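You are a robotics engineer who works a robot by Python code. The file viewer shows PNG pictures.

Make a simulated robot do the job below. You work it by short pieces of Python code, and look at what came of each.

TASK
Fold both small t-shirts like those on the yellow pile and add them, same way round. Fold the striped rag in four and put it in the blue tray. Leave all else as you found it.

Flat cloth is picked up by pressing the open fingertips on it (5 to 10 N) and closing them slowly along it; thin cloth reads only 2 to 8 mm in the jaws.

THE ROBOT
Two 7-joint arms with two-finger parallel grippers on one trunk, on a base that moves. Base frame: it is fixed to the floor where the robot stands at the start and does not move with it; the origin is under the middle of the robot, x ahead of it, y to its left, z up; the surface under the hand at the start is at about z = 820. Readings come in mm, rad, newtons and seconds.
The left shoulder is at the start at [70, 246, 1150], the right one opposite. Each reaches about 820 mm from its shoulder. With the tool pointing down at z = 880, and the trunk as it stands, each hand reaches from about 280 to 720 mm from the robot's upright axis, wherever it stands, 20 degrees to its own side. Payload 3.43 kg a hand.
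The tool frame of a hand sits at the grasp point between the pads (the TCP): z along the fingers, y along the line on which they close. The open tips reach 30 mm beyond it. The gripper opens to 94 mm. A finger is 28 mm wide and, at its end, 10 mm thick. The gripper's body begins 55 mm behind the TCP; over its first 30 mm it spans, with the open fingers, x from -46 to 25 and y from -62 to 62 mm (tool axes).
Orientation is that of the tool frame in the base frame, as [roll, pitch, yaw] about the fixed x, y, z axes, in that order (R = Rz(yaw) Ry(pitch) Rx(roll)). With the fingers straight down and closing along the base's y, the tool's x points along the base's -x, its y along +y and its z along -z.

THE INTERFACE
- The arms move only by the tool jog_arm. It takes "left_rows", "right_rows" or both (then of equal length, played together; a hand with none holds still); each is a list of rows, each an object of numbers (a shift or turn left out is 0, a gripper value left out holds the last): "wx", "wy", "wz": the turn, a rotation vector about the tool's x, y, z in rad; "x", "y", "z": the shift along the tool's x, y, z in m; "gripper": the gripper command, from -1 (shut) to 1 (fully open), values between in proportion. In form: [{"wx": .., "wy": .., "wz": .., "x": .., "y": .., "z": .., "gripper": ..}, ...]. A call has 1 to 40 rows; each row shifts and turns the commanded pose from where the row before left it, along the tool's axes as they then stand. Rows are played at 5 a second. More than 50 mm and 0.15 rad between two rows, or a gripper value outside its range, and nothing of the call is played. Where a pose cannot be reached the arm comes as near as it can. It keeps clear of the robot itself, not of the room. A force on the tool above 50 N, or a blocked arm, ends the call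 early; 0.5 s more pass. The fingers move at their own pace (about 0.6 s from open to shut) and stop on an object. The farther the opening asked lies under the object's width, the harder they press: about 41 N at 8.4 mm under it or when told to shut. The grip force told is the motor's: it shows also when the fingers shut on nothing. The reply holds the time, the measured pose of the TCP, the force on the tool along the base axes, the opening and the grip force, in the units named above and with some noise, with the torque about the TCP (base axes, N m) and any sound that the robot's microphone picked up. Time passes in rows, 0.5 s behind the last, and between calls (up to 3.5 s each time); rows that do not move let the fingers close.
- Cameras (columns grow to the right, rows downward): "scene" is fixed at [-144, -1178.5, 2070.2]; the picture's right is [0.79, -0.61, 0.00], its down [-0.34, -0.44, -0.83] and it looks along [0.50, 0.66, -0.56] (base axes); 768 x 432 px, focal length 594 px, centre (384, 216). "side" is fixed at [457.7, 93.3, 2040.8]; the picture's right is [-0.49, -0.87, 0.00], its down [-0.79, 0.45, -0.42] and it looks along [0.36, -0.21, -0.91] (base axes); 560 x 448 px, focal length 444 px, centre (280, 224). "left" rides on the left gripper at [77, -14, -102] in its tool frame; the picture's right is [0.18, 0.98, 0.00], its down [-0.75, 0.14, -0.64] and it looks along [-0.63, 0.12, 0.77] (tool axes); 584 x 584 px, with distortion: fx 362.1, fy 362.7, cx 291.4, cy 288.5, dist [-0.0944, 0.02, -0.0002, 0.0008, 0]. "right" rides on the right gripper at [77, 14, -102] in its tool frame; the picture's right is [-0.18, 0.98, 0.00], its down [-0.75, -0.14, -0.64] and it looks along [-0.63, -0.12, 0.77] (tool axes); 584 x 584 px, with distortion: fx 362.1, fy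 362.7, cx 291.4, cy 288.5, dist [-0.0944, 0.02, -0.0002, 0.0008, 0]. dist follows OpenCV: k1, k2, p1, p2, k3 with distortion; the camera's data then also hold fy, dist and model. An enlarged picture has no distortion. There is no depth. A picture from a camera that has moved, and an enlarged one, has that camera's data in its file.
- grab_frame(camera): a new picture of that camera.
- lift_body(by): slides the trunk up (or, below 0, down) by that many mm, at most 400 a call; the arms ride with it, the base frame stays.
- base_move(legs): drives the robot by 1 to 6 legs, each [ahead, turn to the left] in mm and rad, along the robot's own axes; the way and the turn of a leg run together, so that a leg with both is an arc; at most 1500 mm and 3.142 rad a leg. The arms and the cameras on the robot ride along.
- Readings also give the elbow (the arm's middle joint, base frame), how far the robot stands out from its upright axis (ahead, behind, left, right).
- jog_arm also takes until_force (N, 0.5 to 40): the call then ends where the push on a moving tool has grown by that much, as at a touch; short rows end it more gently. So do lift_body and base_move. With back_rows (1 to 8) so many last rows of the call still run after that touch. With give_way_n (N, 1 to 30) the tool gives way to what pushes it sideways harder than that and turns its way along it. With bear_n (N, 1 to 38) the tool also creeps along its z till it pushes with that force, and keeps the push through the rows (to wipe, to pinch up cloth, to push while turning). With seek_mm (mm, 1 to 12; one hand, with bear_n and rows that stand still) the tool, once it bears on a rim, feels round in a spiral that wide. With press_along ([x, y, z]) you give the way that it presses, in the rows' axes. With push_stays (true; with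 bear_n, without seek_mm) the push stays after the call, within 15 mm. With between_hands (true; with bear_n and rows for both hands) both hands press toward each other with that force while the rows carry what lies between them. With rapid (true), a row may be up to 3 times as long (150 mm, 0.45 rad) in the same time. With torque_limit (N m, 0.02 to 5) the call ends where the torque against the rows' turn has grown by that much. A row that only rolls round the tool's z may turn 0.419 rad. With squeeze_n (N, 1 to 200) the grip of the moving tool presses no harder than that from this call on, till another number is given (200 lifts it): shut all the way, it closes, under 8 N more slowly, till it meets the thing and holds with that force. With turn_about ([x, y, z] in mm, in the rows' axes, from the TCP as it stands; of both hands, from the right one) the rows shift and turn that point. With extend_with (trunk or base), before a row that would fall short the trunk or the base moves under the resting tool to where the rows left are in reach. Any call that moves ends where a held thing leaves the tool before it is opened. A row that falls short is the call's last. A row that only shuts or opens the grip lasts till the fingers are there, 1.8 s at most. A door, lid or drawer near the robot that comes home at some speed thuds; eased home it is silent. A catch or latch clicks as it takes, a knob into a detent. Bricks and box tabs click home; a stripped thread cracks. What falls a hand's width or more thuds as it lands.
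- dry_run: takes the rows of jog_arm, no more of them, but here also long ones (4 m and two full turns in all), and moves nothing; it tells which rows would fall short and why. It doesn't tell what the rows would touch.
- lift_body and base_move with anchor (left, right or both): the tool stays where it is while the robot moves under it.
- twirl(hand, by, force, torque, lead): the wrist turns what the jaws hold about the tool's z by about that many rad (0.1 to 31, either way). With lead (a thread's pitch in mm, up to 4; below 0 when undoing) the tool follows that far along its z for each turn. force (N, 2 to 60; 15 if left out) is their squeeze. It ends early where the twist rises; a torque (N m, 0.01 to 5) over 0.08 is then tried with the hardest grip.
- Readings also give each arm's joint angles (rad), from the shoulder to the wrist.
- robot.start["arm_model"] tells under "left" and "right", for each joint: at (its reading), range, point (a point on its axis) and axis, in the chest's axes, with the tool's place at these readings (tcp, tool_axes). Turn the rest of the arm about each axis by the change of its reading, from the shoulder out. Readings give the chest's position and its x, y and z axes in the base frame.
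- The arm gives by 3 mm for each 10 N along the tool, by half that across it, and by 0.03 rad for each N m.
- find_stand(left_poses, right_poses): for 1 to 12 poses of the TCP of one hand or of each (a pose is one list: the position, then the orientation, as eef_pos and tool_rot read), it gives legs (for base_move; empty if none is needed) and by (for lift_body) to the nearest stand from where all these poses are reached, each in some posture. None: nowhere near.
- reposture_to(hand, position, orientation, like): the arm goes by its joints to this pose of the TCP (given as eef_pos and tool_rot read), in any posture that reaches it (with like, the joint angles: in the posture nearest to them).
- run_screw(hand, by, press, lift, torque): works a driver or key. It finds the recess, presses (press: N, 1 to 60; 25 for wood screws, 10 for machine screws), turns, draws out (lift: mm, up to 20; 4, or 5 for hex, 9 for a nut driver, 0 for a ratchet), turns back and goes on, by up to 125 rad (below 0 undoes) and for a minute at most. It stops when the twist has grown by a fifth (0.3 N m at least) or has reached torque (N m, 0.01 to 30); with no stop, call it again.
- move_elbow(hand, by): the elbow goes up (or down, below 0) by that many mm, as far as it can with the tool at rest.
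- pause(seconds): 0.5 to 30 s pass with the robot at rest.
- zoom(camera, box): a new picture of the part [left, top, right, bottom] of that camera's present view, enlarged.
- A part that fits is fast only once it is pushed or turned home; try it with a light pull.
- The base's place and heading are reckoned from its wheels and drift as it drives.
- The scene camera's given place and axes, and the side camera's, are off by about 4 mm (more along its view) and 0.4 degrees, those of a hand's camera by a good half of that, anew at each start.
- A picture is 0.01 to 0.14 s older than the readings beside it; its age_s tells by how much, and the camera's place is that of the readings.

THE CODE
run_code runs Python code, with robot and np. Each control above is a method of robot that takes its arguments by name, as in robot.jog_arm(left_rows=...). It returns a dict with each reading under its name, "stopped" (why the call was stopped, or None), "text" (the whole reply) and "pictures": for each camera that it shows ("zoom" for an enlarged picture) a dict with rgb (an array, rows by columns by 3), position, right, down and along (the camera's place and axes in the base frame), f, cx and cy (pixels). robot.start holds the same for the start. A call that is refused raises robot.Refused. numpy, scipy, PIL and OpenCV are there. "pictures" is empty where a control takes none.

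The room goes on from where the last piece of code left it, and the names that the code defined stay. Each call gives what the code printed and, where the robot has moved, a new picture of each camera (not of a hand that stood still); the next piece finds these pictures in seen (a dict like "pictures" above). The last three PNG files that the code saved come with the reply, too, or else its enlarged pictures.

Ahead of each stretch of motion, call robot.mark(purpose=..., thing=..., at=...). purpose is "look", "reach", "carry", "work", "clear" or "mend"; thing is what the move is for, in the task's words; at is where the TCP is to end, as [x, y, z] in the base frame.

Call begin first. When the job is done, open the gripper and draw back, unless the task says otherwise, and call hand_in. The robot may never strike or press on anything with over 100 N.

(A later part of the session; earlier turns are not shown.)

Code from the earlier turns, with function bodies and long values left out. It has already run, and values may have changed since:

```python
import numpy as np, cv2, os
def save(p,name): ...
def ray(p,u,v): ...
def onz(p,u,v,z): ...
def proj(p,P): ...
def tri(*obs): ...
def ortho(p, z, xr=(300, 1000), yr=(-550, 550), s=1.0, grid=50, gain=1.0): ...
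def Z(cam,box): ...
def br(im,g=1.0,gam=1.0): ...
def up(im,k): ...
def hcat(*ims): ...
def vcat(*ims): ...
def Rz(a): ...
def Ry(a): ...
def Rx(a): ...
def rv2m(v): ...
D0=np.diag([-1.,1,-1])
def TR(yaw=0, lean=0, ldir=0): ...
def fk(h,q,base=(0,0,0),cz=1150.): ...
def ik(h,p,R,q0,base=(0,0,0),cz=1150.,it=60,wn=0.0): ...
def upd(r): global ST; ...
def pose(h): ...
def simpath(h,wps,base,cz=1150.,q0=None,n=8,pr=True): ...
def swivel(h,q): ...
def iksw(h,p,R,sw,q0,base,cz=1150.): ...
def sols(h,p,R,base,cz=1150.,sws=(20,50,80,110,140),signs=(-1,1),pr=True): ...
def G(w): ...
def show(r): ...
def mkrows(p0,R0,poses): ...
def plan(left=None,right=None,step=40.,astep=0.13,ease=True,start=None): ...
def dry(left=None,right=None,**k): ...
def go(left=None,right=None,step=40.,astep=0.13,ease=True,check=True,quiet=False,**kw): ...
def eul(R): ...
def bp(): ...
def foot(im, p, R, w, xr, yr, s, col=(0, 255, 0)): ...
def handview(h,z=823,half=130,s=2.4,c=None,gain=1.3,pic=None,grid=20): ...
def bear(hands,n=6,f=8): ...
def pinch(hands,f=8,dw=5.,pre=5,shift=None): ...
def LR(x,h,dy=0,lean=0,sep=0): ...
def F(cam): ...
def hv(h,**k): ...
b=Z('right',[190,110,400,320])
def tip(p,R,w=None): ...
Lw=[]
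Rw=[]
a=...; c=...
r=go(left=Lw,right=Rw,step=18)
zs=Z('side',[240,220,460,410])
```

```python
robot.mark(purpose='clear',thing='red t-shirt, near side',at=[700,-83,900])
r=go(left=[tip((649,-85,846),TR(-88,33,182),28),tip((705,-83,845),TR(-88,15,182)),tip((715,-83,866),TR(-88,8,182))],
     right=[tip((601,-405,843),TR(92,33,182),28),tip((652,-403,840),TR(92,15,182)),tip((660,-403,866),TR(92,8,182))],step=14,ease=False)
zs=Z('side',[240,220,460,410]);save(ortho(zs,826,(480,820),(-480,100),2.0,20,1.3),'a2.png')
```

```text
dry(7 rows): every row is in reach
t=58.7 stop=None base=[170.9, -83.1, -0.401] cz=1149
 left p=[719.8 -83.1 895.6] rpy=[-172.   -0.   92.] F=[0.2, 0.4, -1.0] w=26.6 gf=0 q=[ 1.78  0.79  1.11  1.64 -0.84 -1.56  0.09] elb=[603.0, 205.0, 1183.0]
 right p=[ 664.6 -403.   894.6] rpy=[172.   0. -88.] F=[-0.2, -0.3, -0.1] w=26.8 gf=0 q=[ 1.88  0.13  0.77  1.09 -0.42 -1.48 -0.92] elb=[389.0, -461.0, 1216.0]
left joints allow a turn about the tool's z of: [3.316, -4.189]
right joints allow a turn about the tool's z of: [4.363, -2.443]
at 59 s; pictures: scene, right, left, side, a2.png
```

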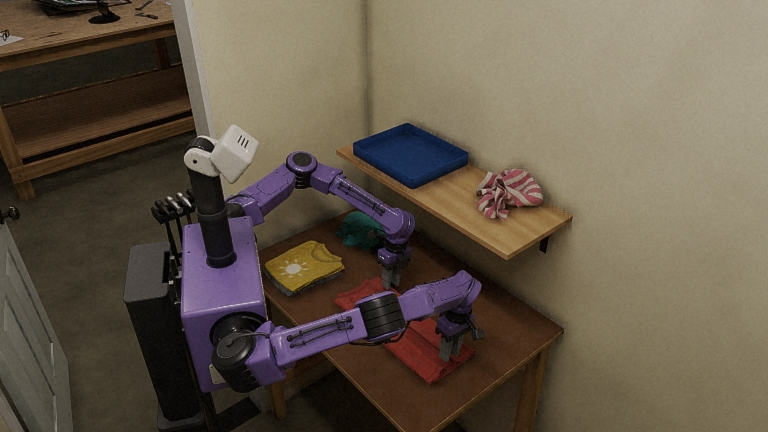

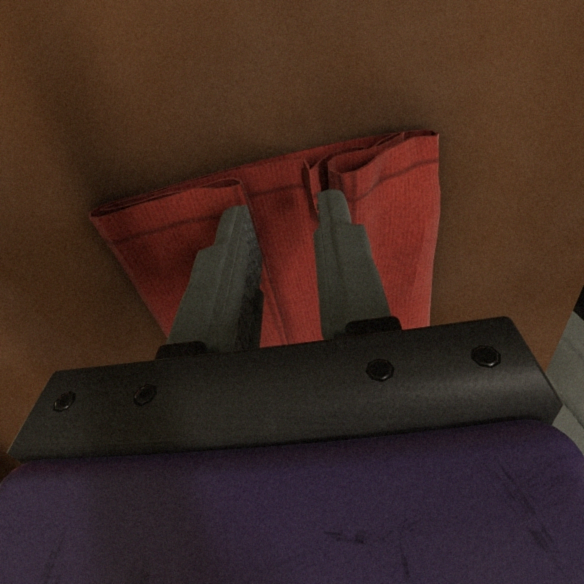

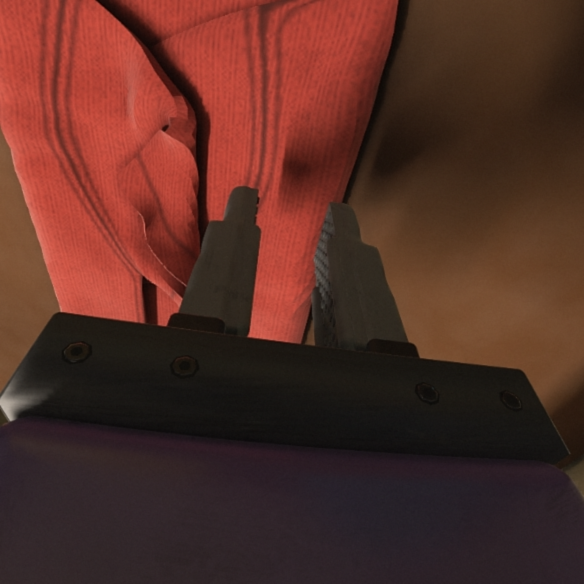

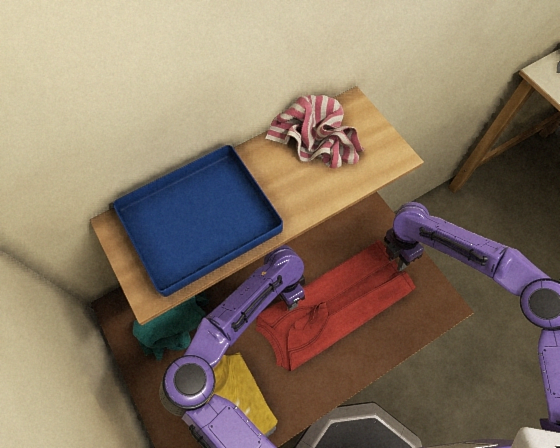

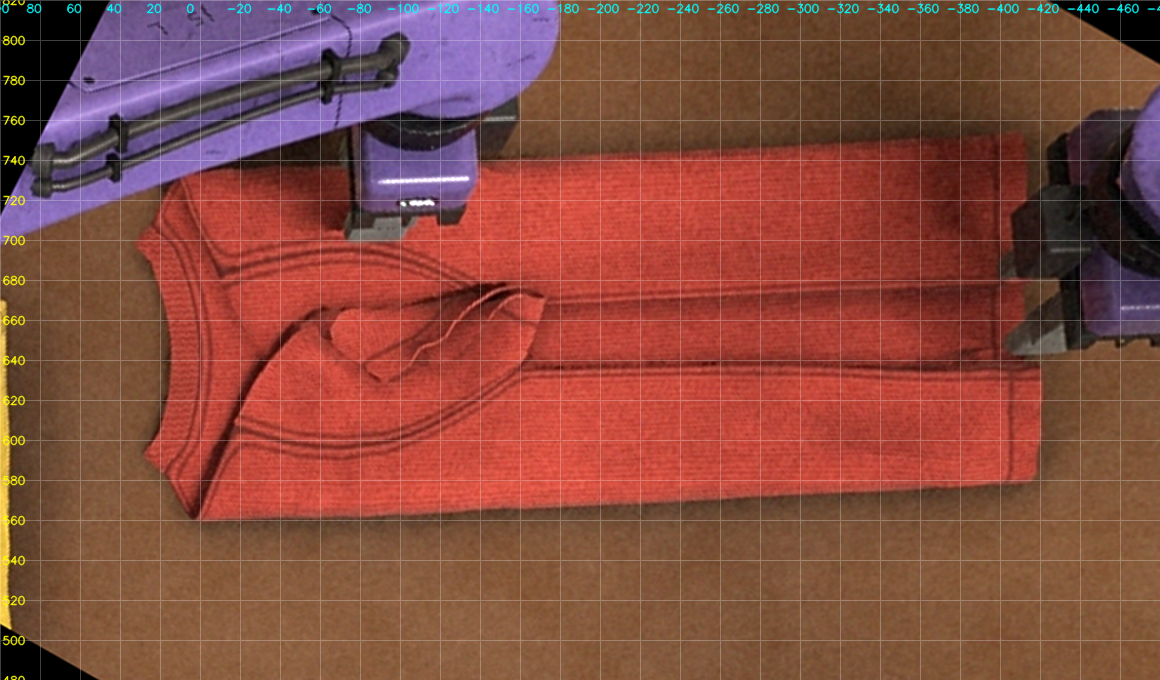

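```python
pn=onz(seen['right'],438,133,826);pf=onz(seen['right'],90,213,826);print('hem corners',pn,pf)
robot.mark(purpose='reach',thing='red t-shirt, both hem corners',at=[733,-387,855])
r=upd(robot.base_move(legs=[[0,-0.165]]));show(r)
Lw=[((731,-386,892),TR(-178),48)];Rw=[((597,-391,892),TR(2),48)]
simpath('left',[x[:2] for x in Lw],bp());simpath('right',[x[:2] for x in Rw],bp())
if dry(left=Lw,right=Rw): 
    r=go(left=Lw,right=Rw,check=False)
    save(hcat(hv('left',z=827,gain=2),hv('right',z=827,gain=1.8)),'a1.png')
```

```text
hem corners [ 577.4 -418.4  826. ] [ 754.2 -415.   826. ]
t=60.4 stop=None base=[165.9, -82.2, -0.564] cz=1149
 left p=[ 711.3 -172.9  895.8] rpy=[-172.   -0.   83.] F=[0.2, 0.3, 0.0] w=26.6 gf=0 q=[ 1.78  0.79  1.11  1.65 -0.84 -1.56  0.09] elb=[644.0, 130.0, 1183.0]
 right p=[ 605.7 -479.8  895.1] rpy=[172.   0. -98.] F=[0.1, -0.4, 0.5] w=26.8 gf=0 q=[ 1.88  0.13  0.77  1.09 -0.41 -1.48 -0.92] elb=[324.0, -492.0, 1216.0]
left [ 731. -386.  892.] q [ 1.51  0.02  1.43  0.68 -0.97 -1.72 -1.36] err 0/0.00 worst 0 elbow [ 589.  -85. 1127.] wrist [ 731. -386. 1082.]
right [ 597. -391.  892.] q [ 2.16 -0.12  0.51  1.42 -0.23 -0.98  0.39] err 0/0.00 worst 0 elbow [ 332. -422. 1286.] wrist [ 597. -391. 1082.]
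dry(12 rows): every row is in reach
t=63.3 stop=None base=[165.9, -82.2, -0.564] cz=1150
 left p=[ 730.9 -386.8  891.8] rpy=[-180.    0.    2.] F=[0.5, 0.7, -0.9] w=47.7 gf=0 q=[ 1.52  0.01  1.39  0.66 -0.93 -1.71 -1.38] elb=[588.0, -88.0, 1130.0]
 right p=[ 596.4 -391.9  892.2] rpy=[-180.    0. -178.] F=[-0.1, -0.5, 0.6] w=47.7 gf=0 q=[ 2.16 -0.12  0.5   1.43 -0.23 -0.97  0.39] elb=[332.0, -420.0, 1288.0]
left joints allow a turn about the tool's z of: [1.571, -4.538]
right joints allow a turn about the tool's z of: [1.222, -4.014]
at 63 s; pictures: scene, right, left, side, a1.png
```

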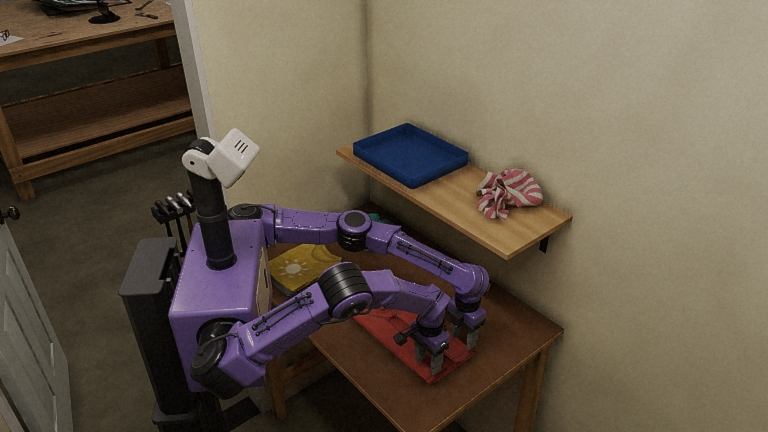

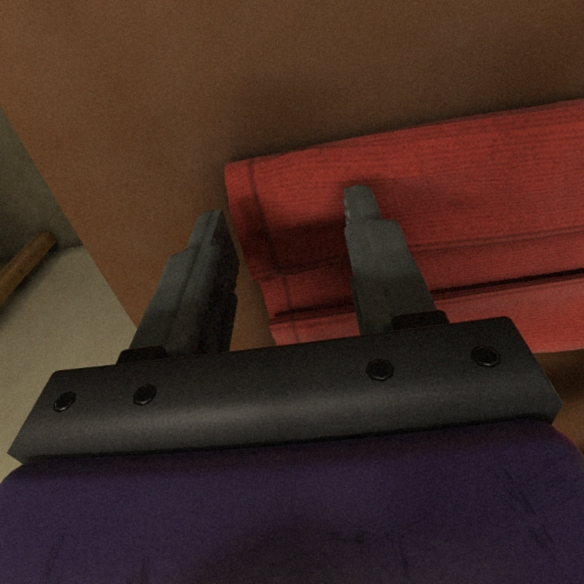

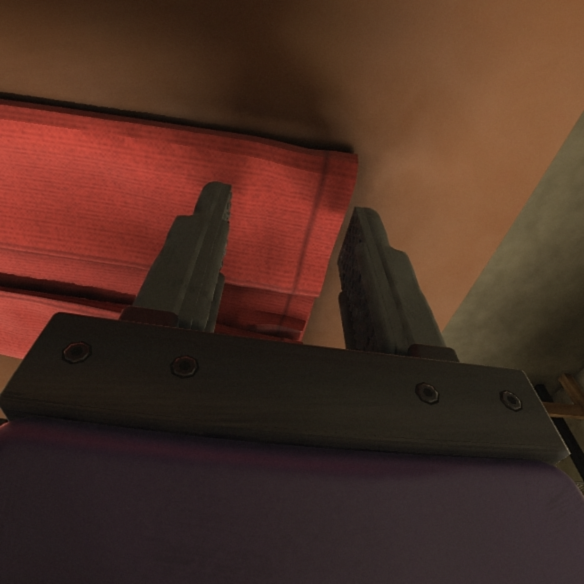

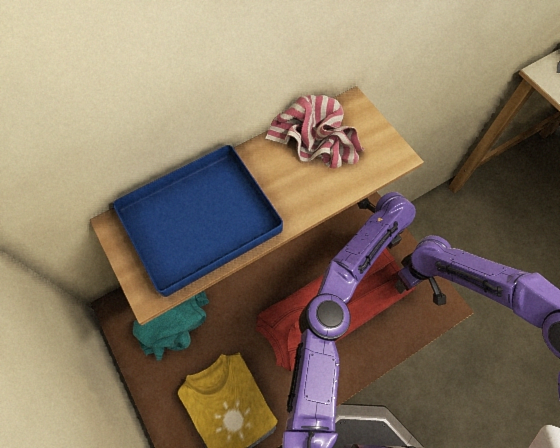

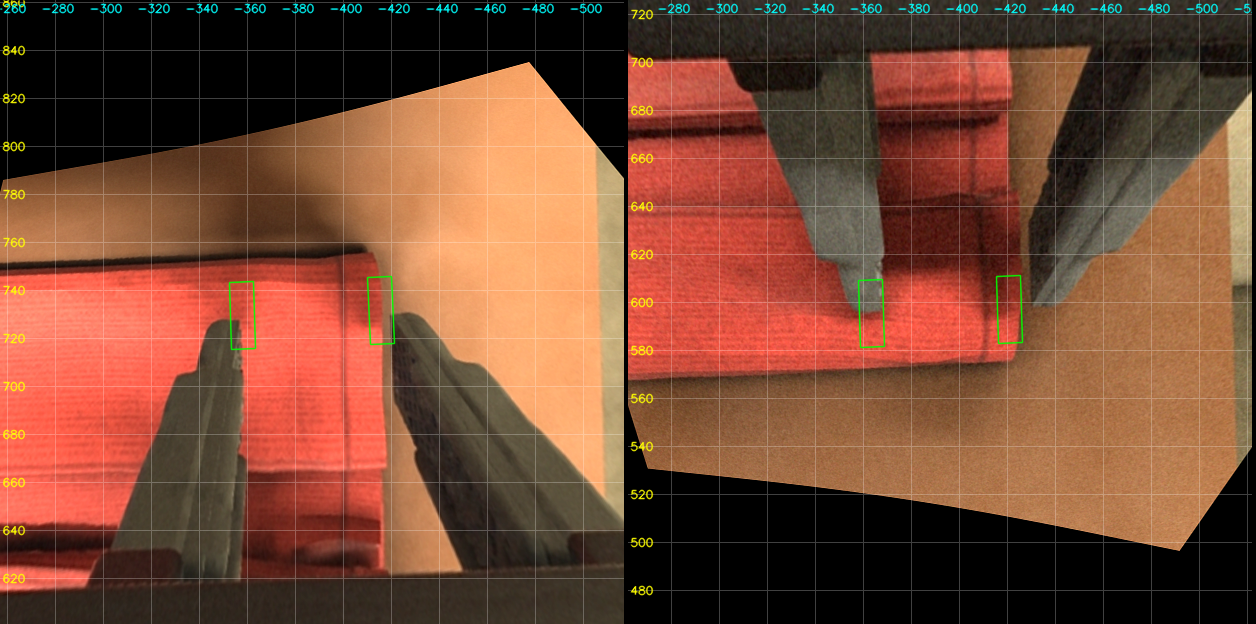

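```python
r=go(left=[((731,-382,862),TR(-178))],right=[((597,-388.5,862),TR(2))],step=25,quiet=True)
r=pinch(['left','right'],pre=5,dw=6,f=8)
a=Z('left',[190,110,400,320]);b=Z('right',[190,110,400,320])
save(hcat(br(a,1.6,.8),br(b,1.8,.8)),'a1.png')
zs=Z('side',[240,220,460,410]);save(ortho(zs,826,(480,820),(-480,100),2.0,20,1.3),'a2.png')
```

```text
dry(2 rows): every row is in reach
t=72.3 stop=None base=[165.9, -82.2, -0.564] cz=1149
 left p=[ 730.3 -381.9  855.8] rpy=[180.  -0.   2.] F=[0.8, -0.3, 7.9] w=7.6 gf=18 q=[ 1.46  0.02  1.38  0.67 -1.01 -1.62 -1.4 ] elb=[589.0, -84.0, 1111.0]
 right p=[ 597.  -387.6  855. ] rpy=[-180.    0. -178.] F=[0.1, -0.2, 8.2] w=7.0 gf=9 q=[ 2.08 -0.16  0.47  1.39 -0.25 -0.9   0.37] elb=[345.0, -417.0, 1264.0]
left joints allow a turn about the tool's z of: [1.571, -4.538]
right joints allow a turn about the tool's z of: [1.222, -4.014]
at 72 s; pictures: scene, right, left, side, a1.png, a2.png
```

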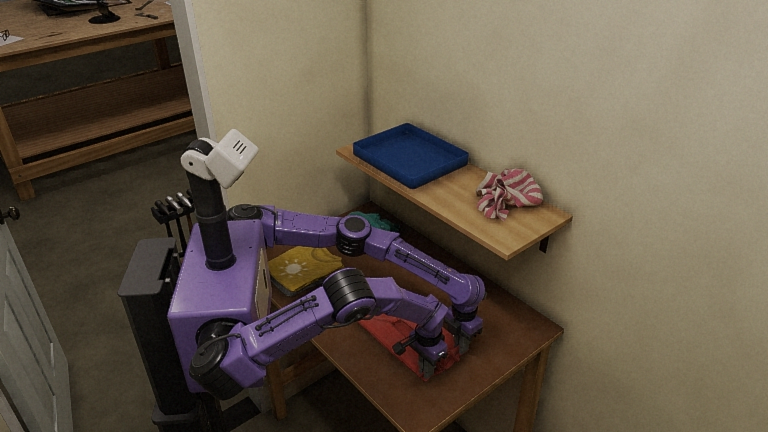

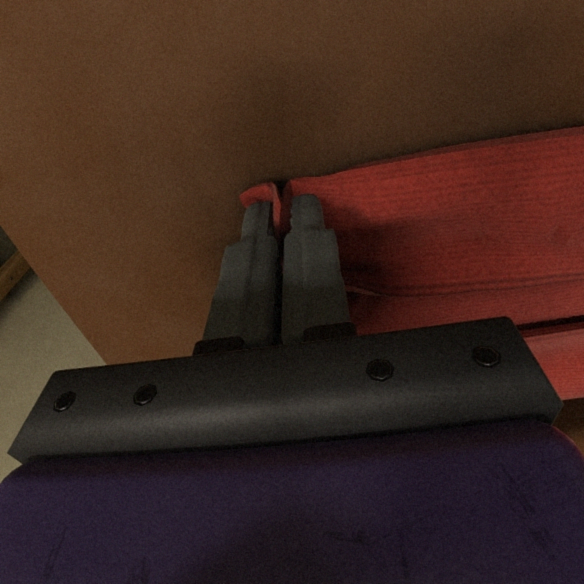

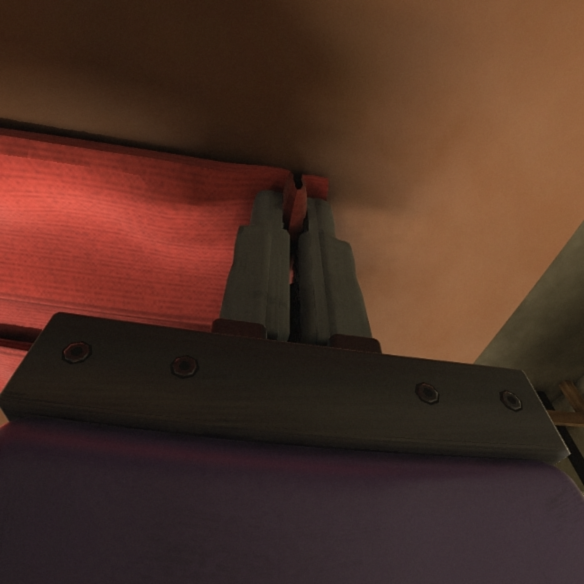

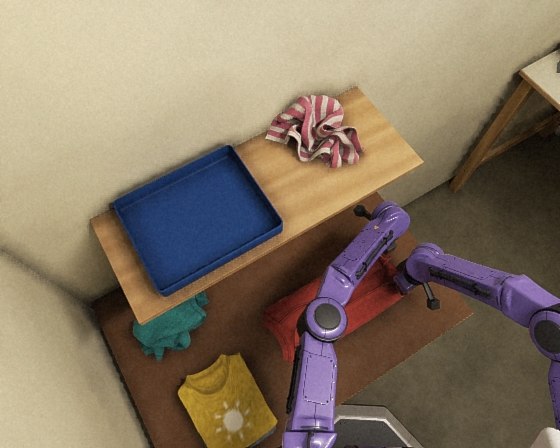

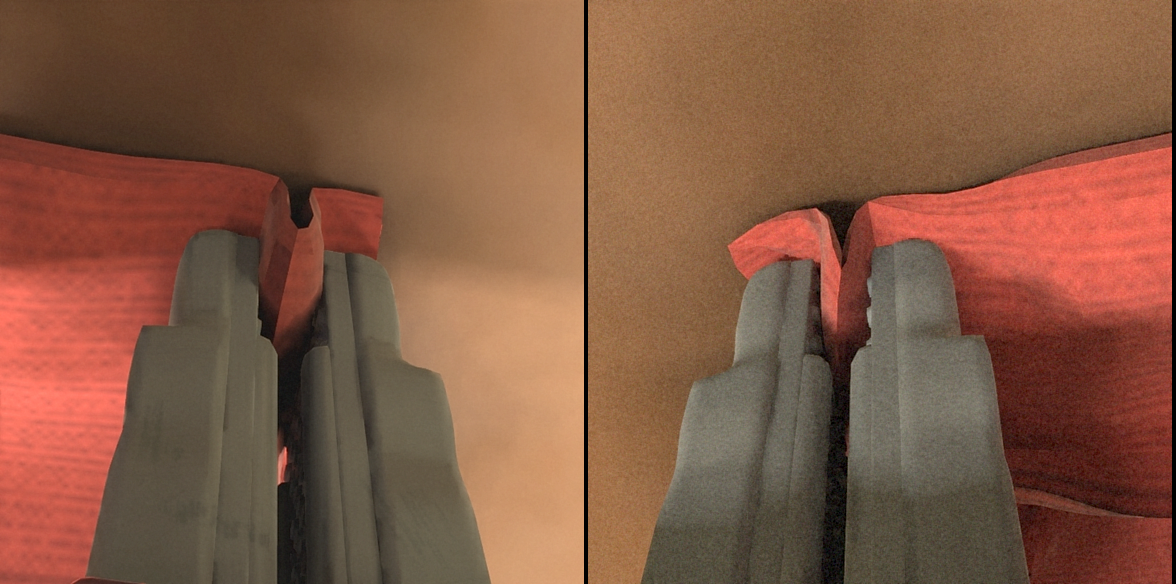

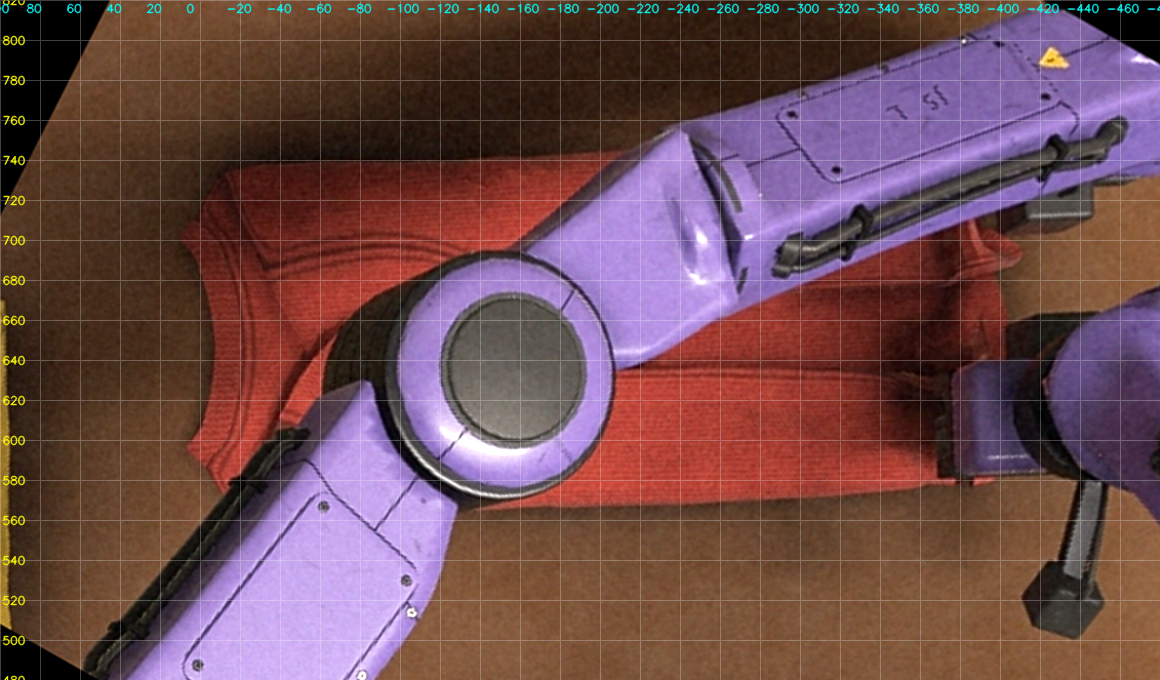

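```python
def TR2(yaw,l1,d1,l2,d2): return TR(0,l2,d2)@D0@TR(yaw,l1,d1)
robot.mark(purpose='work',thing='red t-shirt: fold in half, hem to collar',at=[715,-48,870])
Lw=[];Rw=[]
for a in np.linspace(0,np.pi,9)[1:]:
    f=a/np.pi;c=(1-np.cos(a))/2;dy=321*c;z=825+112*max(np.sin(a),0)**0.85+20*f
    l1=12*min(1,f*3) if f<0.7 else 12-5*(f-0.7)/0.3;l2=32*max(0,(f-0.25)/0.75)
    Lw.append(tip((730.3-0.04*dy,-382+dy,z),TR2(-178,l1,2,l2,-88)))
    Rw.append(tip((597-0.04*dy,-387.6+dy,z),TR2(2,l1,2,l2,-88)))
simpath('left',[x[:2] for x in Lw],bp(),n=3);simpath('right',[x[:2] for x in Rw],bp(),n=3)
dry(left=Lw,right=Rw,step=24)
```

```text
left [ 727.5 -369.9  906.9] q [ 1.58  0.15  1.36  0.94 -1.01 -1.67 -1.24] err 0/0.00 worst 0 elbow [ 610.  -55. 1146.] wrist [ 713. -370. 1096.]
left [ 723.7 -335.2  943.1] q [ 1.69  0.31  1.33  1.24 -1.04 -1.69 -1.11] err 0/0.00 worst 0 elbow [ 629.  -10. 1177.] wrist [ 694. -336. 1131.]
left [ 720.  -280.4  966.4] q [ 1.76  0.58  1.33  1.6  -1.15 -1.61 -1.03] err 0/0.00 worst 0 elbow [ 644.   67. 1193.] wrist [ 680. -265. 1151.]
left [ 717.5 -216.3  975.8] q [ 1.79  0.87  1.34  1.87 -1.22 -1.54 -1.05] err 0/0.00 worst 0 elbow [ 639.  149. 1189.] wrist [ 677. -183. 1158.]
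left [ 714.9 -152.2  970.4] q [ 1.77  1.16  1.35  2.08 -1.31 -1.44 -1.15] err 0/0.00 worst 0 elbow [ 612.  227. 1172.] wrist [ 674. -102. 1149.]
left [713.2 -97.5 950.8] q [ 1.71  1.41  1.34  2.19 -1.38 -1.28 -1.33] err 0/0.00 worst 0 elbow [ 570.  287. 1154.] wrist [ 674.  -31. 1124.]
left [712.8 -60.1 918.5] q [ 1.64  1.58  1.29  2.21 -1.41 -1.08 -1.58] err 0/0.00 worst 0 elbow [ 533.  320. 1144.] wrist [ 680.   23. 1086.]
left [713.3 -45.4 870.3] q [ 1.56  1.62  1.2   2.14 -1.41 -0.81 -1.82] err 0/0.00 worst 0 elbow [ 524.  326. 1139.] wrist [ 687.   54. 1030.]
right [ 594.2 -375.5  906.9] q [ 2.25 -0.12  0.52  1.53 -0.26 -0.85  0.39] err 0/0.00 worst 0 elbow [ 322. -413. 1309.] wrist [ 579. -376. 1096.]
right [ 590.4 -340.8  943.1] q [ 2.39 -0.14  0.58  1.65 -0.26 -0.77  0.45] err 0/0.00 worst 0 elbow [ 304. -394. 1340.] wrist [ 561. -342. 1131.]
right [ 586.7 -286.   966.4] q [ 2.55 -0.29  0.65  1.7  -0.25 -0.74  0.59] err 0/0.00 worst 0 elbow [ 293. -334. 1362.] wrist [ 547. -270. 1151.]
right [ 584.2 -221.9  975.8] q [ 2.53 -0.36  0.83  1.63 -0.43 -0.93  0.95] err 0/0.00 worst 0 elbow [ 301. -314. 1354.] wrist [ 543. -189. 1158.]
right [ 581.6 -157.8  970.4] q [ 2.27 -0.38  1.09  1.5  -0.74 -1.32  1.39] err 0/0.00 worst 0 elbow [ 339. -327. 1305.] wrist [ 540. -108. 1149.]
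right [ 579.9 -103.1  950.8] q [ 1.46 -0.4   1.57  1.32 -1.18 -2.31  1.9 ] err 15/0.02 worst 15 elbow [ 382. -344. 1121.] wrist [ 545.  -50. 1123.]
right [579.5 -65.7 918.5] q [ 1.07 -0.4   1.73  1.22 -1.36 -2.75  2.09] err 90/0.13 worst 90 elbow [ 359. -330. 1032.] wrist [ 567.  -69. 1068.]
right [580.  -51.  870.3] q [ 1.06 -0.4   1.54  1.12 -1.39 -2.6   2.03] err 125/0.14 worst 125 elbow [ 356. -328. 1025.] wrist [563. -65. 995.]
dry(20 rows): right hand would fall short: row 16, 17, 18, 19, 20 (row 16: joint 2 at its end (1 is at the shoulder); short by 23.0 mm and 0.052 rad; no clear posture reaches the last pose from here; with extend_with the robot looks for a place from which the rows are in reach)
at 72 s; pictures: scene, side
```

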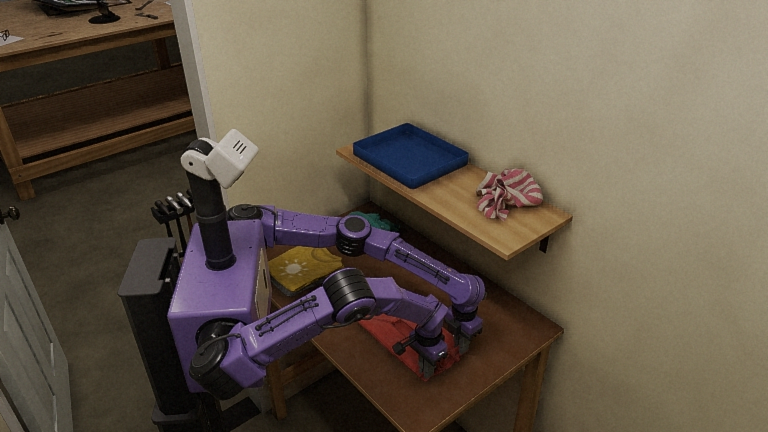

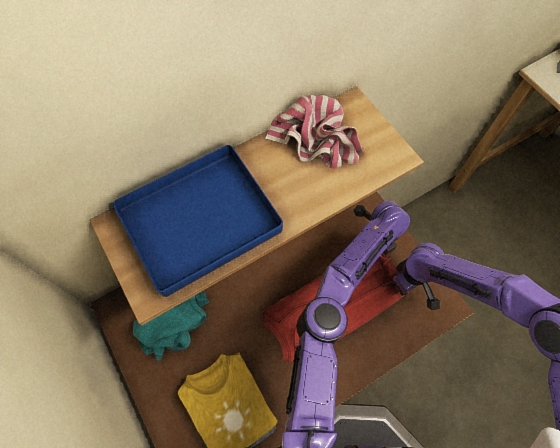

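```python
r=go(left=Lw[:4],right=Rw[:4],step=24,quiet=True)
r=upd(robot.base_move(legs=[[0,0.52]],anchor='both'));show(r)
simpath('left',[x[:2] for x in Lw[4:]],bp(),n=3);simpath('right',[x[:2] for x in Rw[4:]],bp(),n=3)
dry(left=Lw[4:],right=Rw[4:],step=24)
```

```text
dry(11 rows): every row is in reach
t=80.8 stop=None base=[162.7, -82.2, -0.049] cz=1150
 left p=[ 719.4 -217.4  971. ] rpy=[170. -12.   4.] F=[0.5, 1.1, -1.3] w=7.6 gf=18 q=[ 1.67 -0.01  1.45  1.17 -1.15 -1.51 -1.41] elb=[534.0, 117.0, 1174.0]
 right p=[ 584.3 -222.7  972.5] rpy=[-170.   12. -176.] F=[-0.4, 0.0, 0.8] w=6.8 gf=8 q=[ 2.56  0.28  0.65  2.16 -0.88 -1.02  1.5 ] elb=[398.0, -401.0, 1373.0]
left [ 714.9 -152.2  970.4] q [ 1.65  0.29  1.47  1.47 -1.22 -1.39 -1.43] err 0/0.00 worst 0 elbow [ 532.  201. 1170.] wrist [ 674. -102. 1149.]
left [713.2 -97.5 950.8] q [ 1.58  0.52  1.49  1.64 -1.27 -1.27 -1.53] err 0/0.00 worst 0 elbow [ 516.  264. 1150.] wrist [ 674.  -31. 1124.]
left [712.8 -60.1 918.5] q [ 1.47  0.66  1.52  1.68 -1.28 -1.15 -1.7 ] err 0/0.00 worst 0 elbow [ 497.  302. 1124.] wrist [ 680.   23. 1086.]
left [713.3 -45.4 870.3] q [ 1.33  0.71  1.54  1.64 -1.28 -1.01 -1.9 ] err 0/0.00 worst 0 elbow [ 485.  314. 1093.] wrist [ 687.   54. 1030.]
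right [ 581.6 -157.8  970.4] q [ 2.5   0.02  0.78  1.99 -0.74 -1.13  1.6 ] err 0/0.00 worst 0 elbow [ 412. -326. 1369.] wrist [ 540. -108. 1149.]
right [ 579.9 -103.1  950.8] q [ 2.42 -0.21  0.83  1.8  -0.62 -1.25  1.67] err 0/0.00 worst 0 elbow [ 424. -261. 1345.] wrist [ 541.  -37. 1124.]
right [579.5 -65.7 918.5] q [ 2.3  -0.4   0.8   1.58 -0.51 -1.38  1.7 ] err 0/0.00 worst 0 elbow [ 434. -210. 1306.] wrist [ 547.   17. 1086.]
right [580.  -51.  870.3] q [ 1.96 -0.4   0.86  1.38 -0.66 -1.68  1.9 ] err 0/0.00 worst 0 elbow [ 473. -210. 1229.] wrist [ 553.   48. 1030.]
dry(11 rows): every row is in reach
at 81 s; pictures: scene, right, left, side
```

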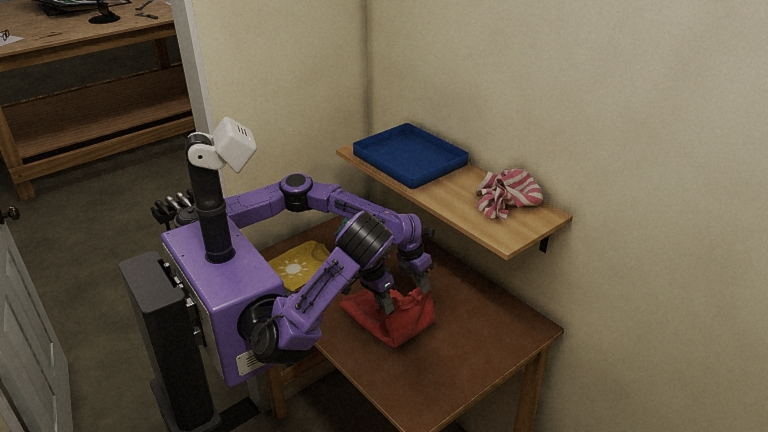

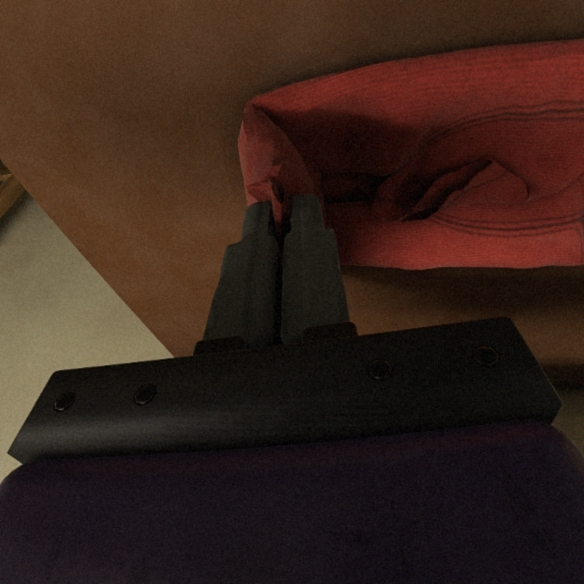

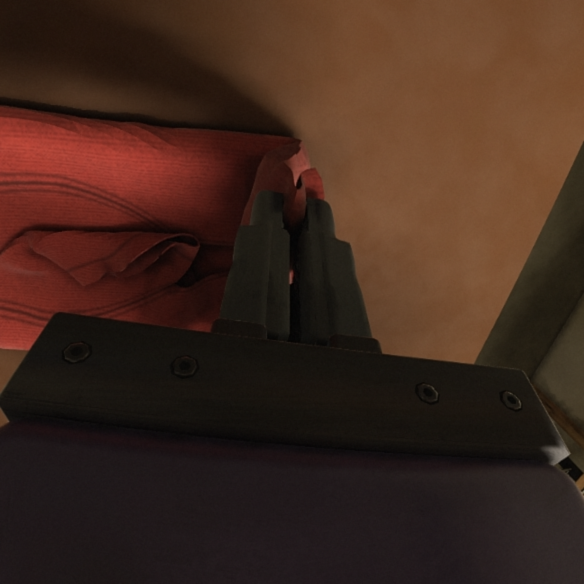

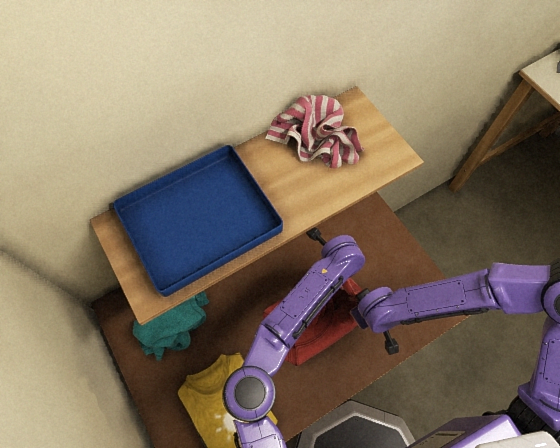

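```python
r=go(left=Lw[4:],right=Rw[4:],step=22,check=False)
zs=Z('side',[240,260,400,400]);save(ortho(zs,832,(500,800),(-280,80),2.5,20,1.5),'a2.png')
c=Z('scene',[320,260,450,350]);save(br(c,1.5,.8),'a1.png')
```

```text
t=85.0 stop=None base=[162.7, -82.2, -0.05] cz=1150
 left p=[713.8 -45.5 870.2] rpy=[148.  -6.   6.] F=[0.5, 0.5, 0.7] w=7.4 gf=18 q=[ 1.33  0.71  1.54  1.65 -1.29 -1.   -1.89] elb=[488.0, 316.0, 1093.0]
 right p=[579.9 -51.4 870.1] rpy=[-148.    6. -174.] F=[0.2, 0.3, 1.0] w=6.8 gf=7 q=[ 1.7  -0.23  1.11  1.41 -0.84 -2.04  2.15] elb=[505.0, -252.0, 1172.0]
left joints allow a turn about the tool's z of: [1.047, -6.283]
right joints allow a turn about the tool's z of: [1.047, -5.585]
at 85 s; pictures: scene, right, left, side, a2.png, a1.png
```

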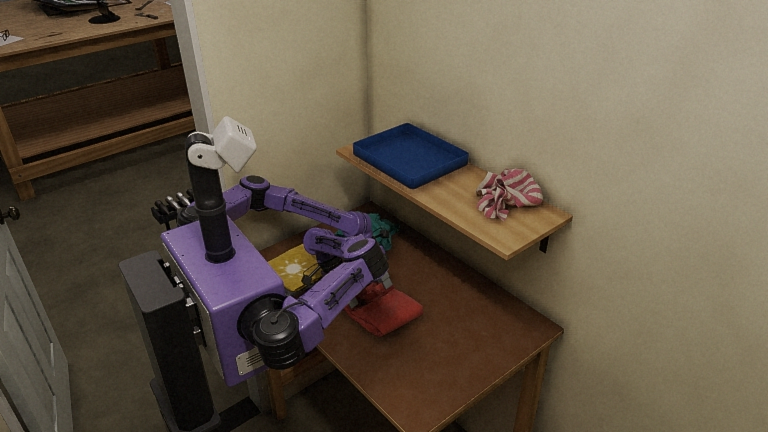

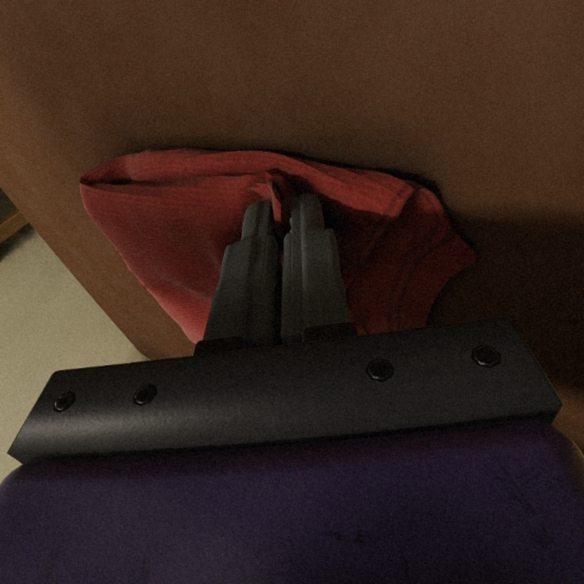

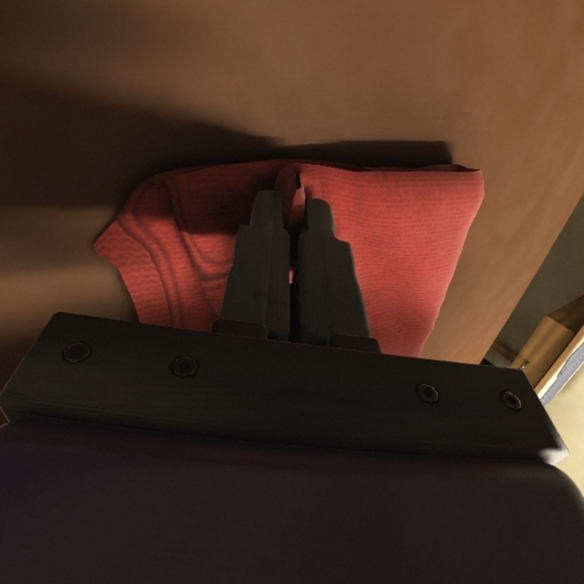

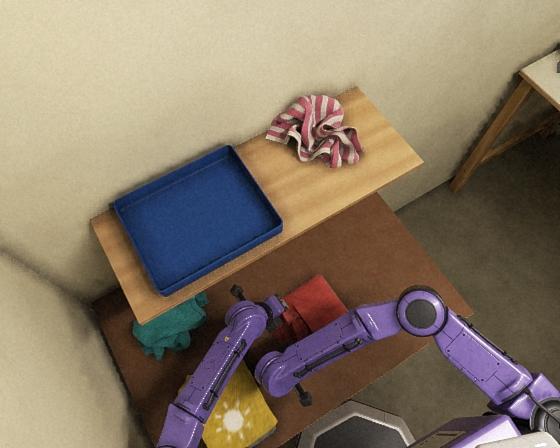

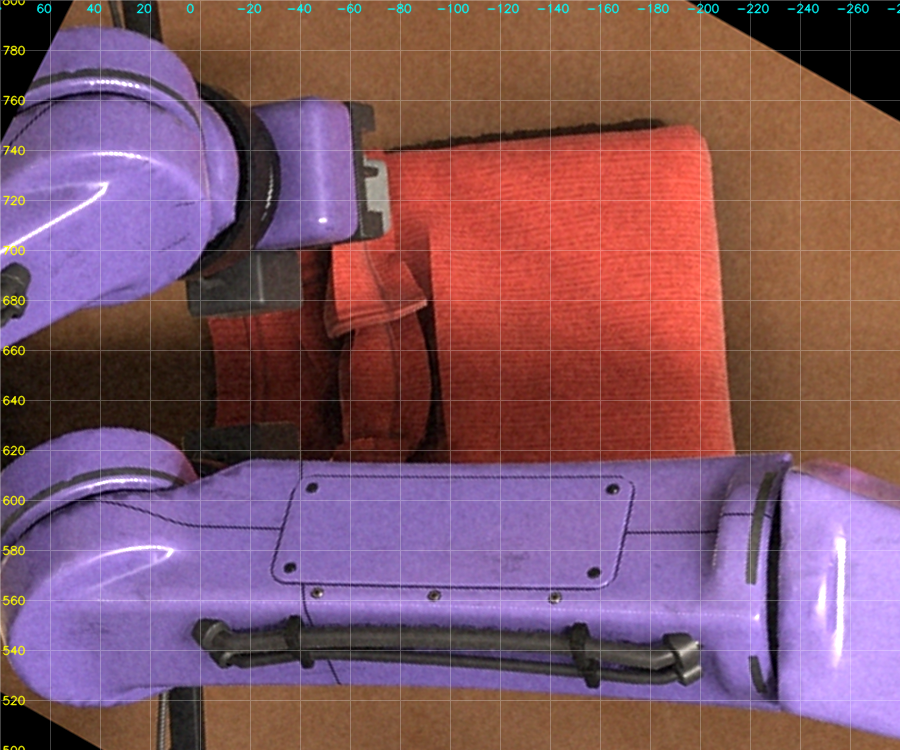

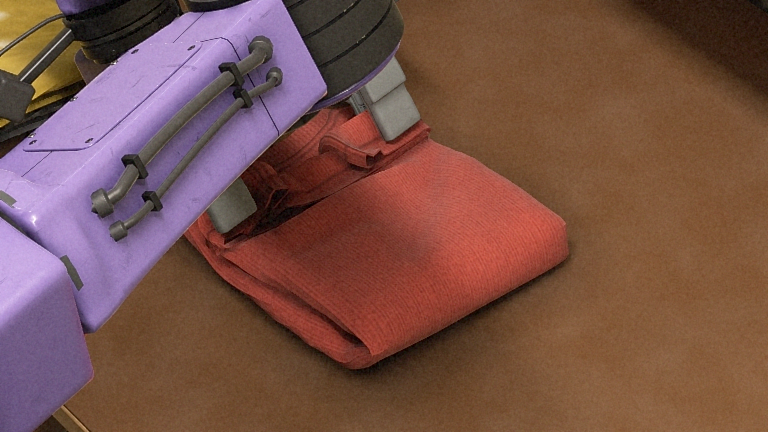

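```python
robot.mark(purpose='clear',thing='red t-shirt, hem',at=[712,20,890])
def LRt(y,z,l2,l1=4,w=None):
    return tip((717.5-0.04*(y+61),y,z),TR2(-178,l1,2,l2,-88),w),tip((584.2-0.04*(y+61),y-5.6,z),TR2(2,l1,2,l2,-88),w)
w=[LRt(-62,852,26,6,28),LRt(-68,852,8,4,52)]
r=go(left=[x[0] for x in w],right=[x[1] for x in w],step=15,ease=False)
a=Z('left',[150,100,450,330]);b=Z('right',[150,100,450,330])
save(hcat(br(a,1.6,.8),br(b,1.8,.7)),'a1.png')
```

```text
dry(4 rows): every row is in reach
t=86.6 stop=None base=[162.7, -82.2, -0.05] cz=1149
 left p=[715.1 -63.2 881.9] rpy=[172.  -4.   3.] F=[-0.6, 0.5, -0.9] w=51.7 gf=0 q=[ 1.54  0.43  1.38  1.49 -1.18 -1.44 -1.58] elb=[527.0, 243.0, 1136.0]
 right p=[582.1 -69.  881.7] rpy=[-172.    4. -177.] F=[-0.5, -0.3, 0.2] w=51.9 gf=0 q=[ 1.64  0.16  1.29  1.72 -1.1  -1.71  2.  ] elb=[514.0, -362.0, 1160.0]
left joints allow a turn about the tool's z of: [1.396, -5.585]
right joints allow a turn about the tool's z of: [1.571, -5.411]
at 87 s; pictures: scene, right, left, side, a1.png
```

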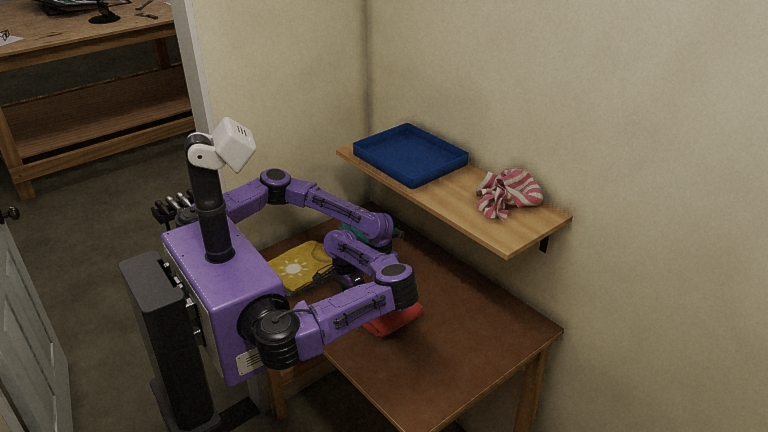

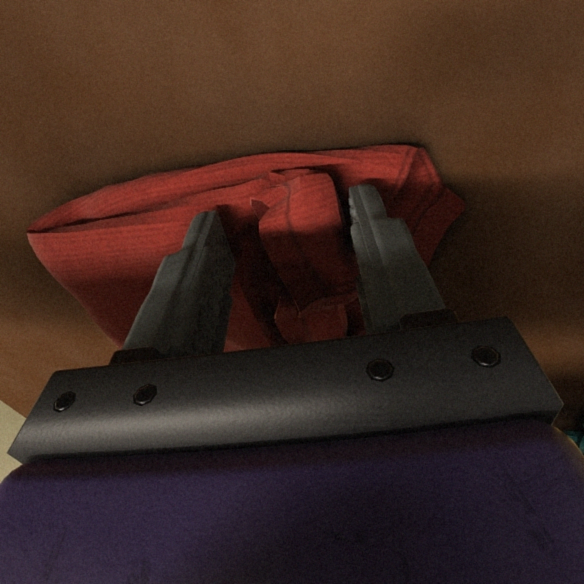

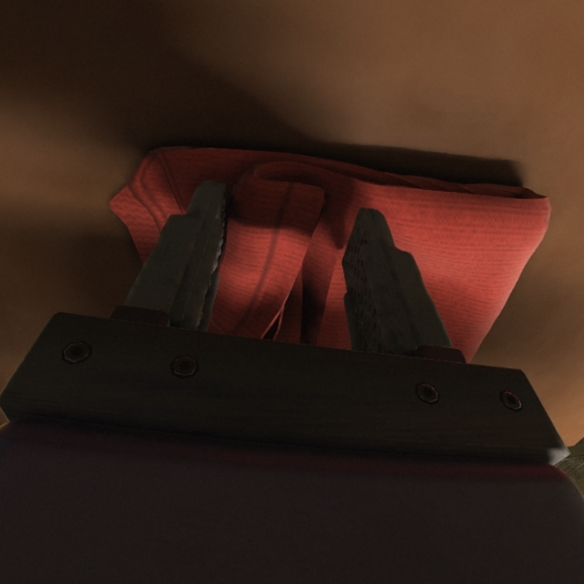

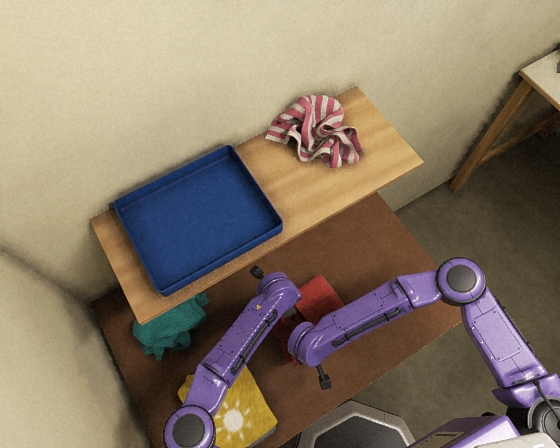

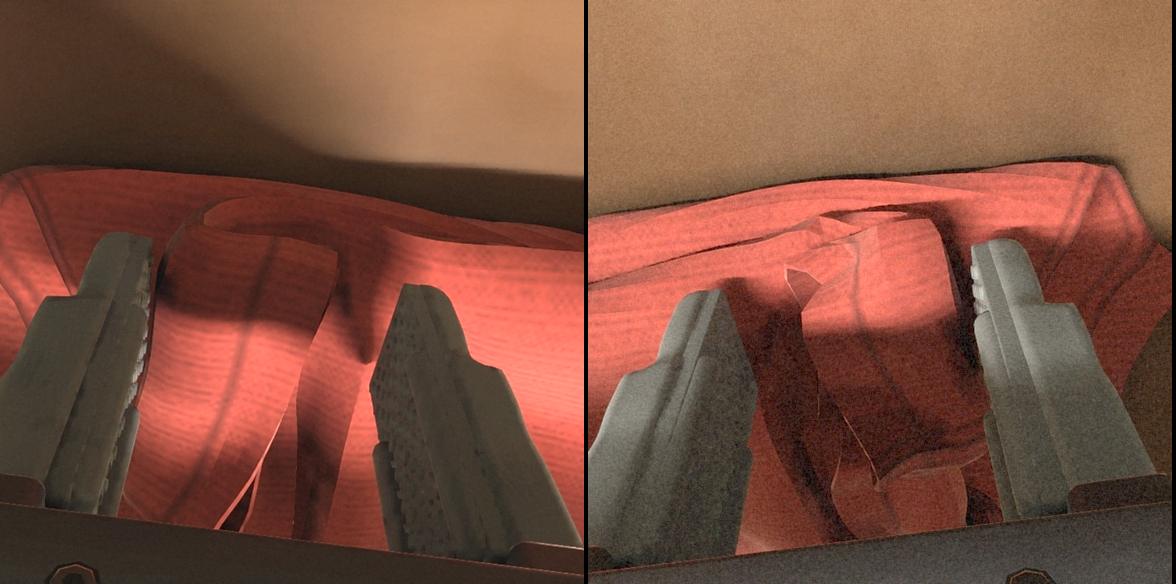

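```python
w=[LRt(-66,841,0,3),LRt(-10,840,0,3),LRt(34,839,0,3),LRt(40,868,0,3)]
r=go(left=[x[0] for x in w],right=[x[1] for x in w],step=14,ease=False)
a=Z('left',[200,80,584,340]);b=Z('right',[0,80,384,340])
save(hcat(br(a,1.6,.8),br(b,1.8,.7)),'a1.png')
c=Z('scene',[320,260,450,350]);save(br(c,1.5,.8),'a2.png')
```

```text
dry(11 rows): every row is in reach
t=90.3 stop=None base=[162.7, -82.2, -0.05] cz=1149
 left p=[712.1  39.9 898. ] rpy=[180.  -3.   2.] F=[-0.5, -0.1, -0.5] w=51.7 gf=0 q=[ 1.64  0.64  1.31  1.61 -1.09 -1.58 -1.62] elb=[504.0, 300.0, 1159.0]
 right p=[579.3  34.6 898.1] rpy=[-180.    3. -178.] F=[-0.1, -0.4, 0.1] w=51.9 gf=0 q=[ 1.58 -0.08  1.4   1.46 -1.1  -1.67  1.97] elb=[514.0, -291.0, 1145.0]
left joints allow a turn about the tool's z of: [1.396, -5.76]
right joints allow a turn about the tool's z of: [1.396, -5.236]
at 90 s; pictures: scene, right, left, side, a1.png, a2.png
```

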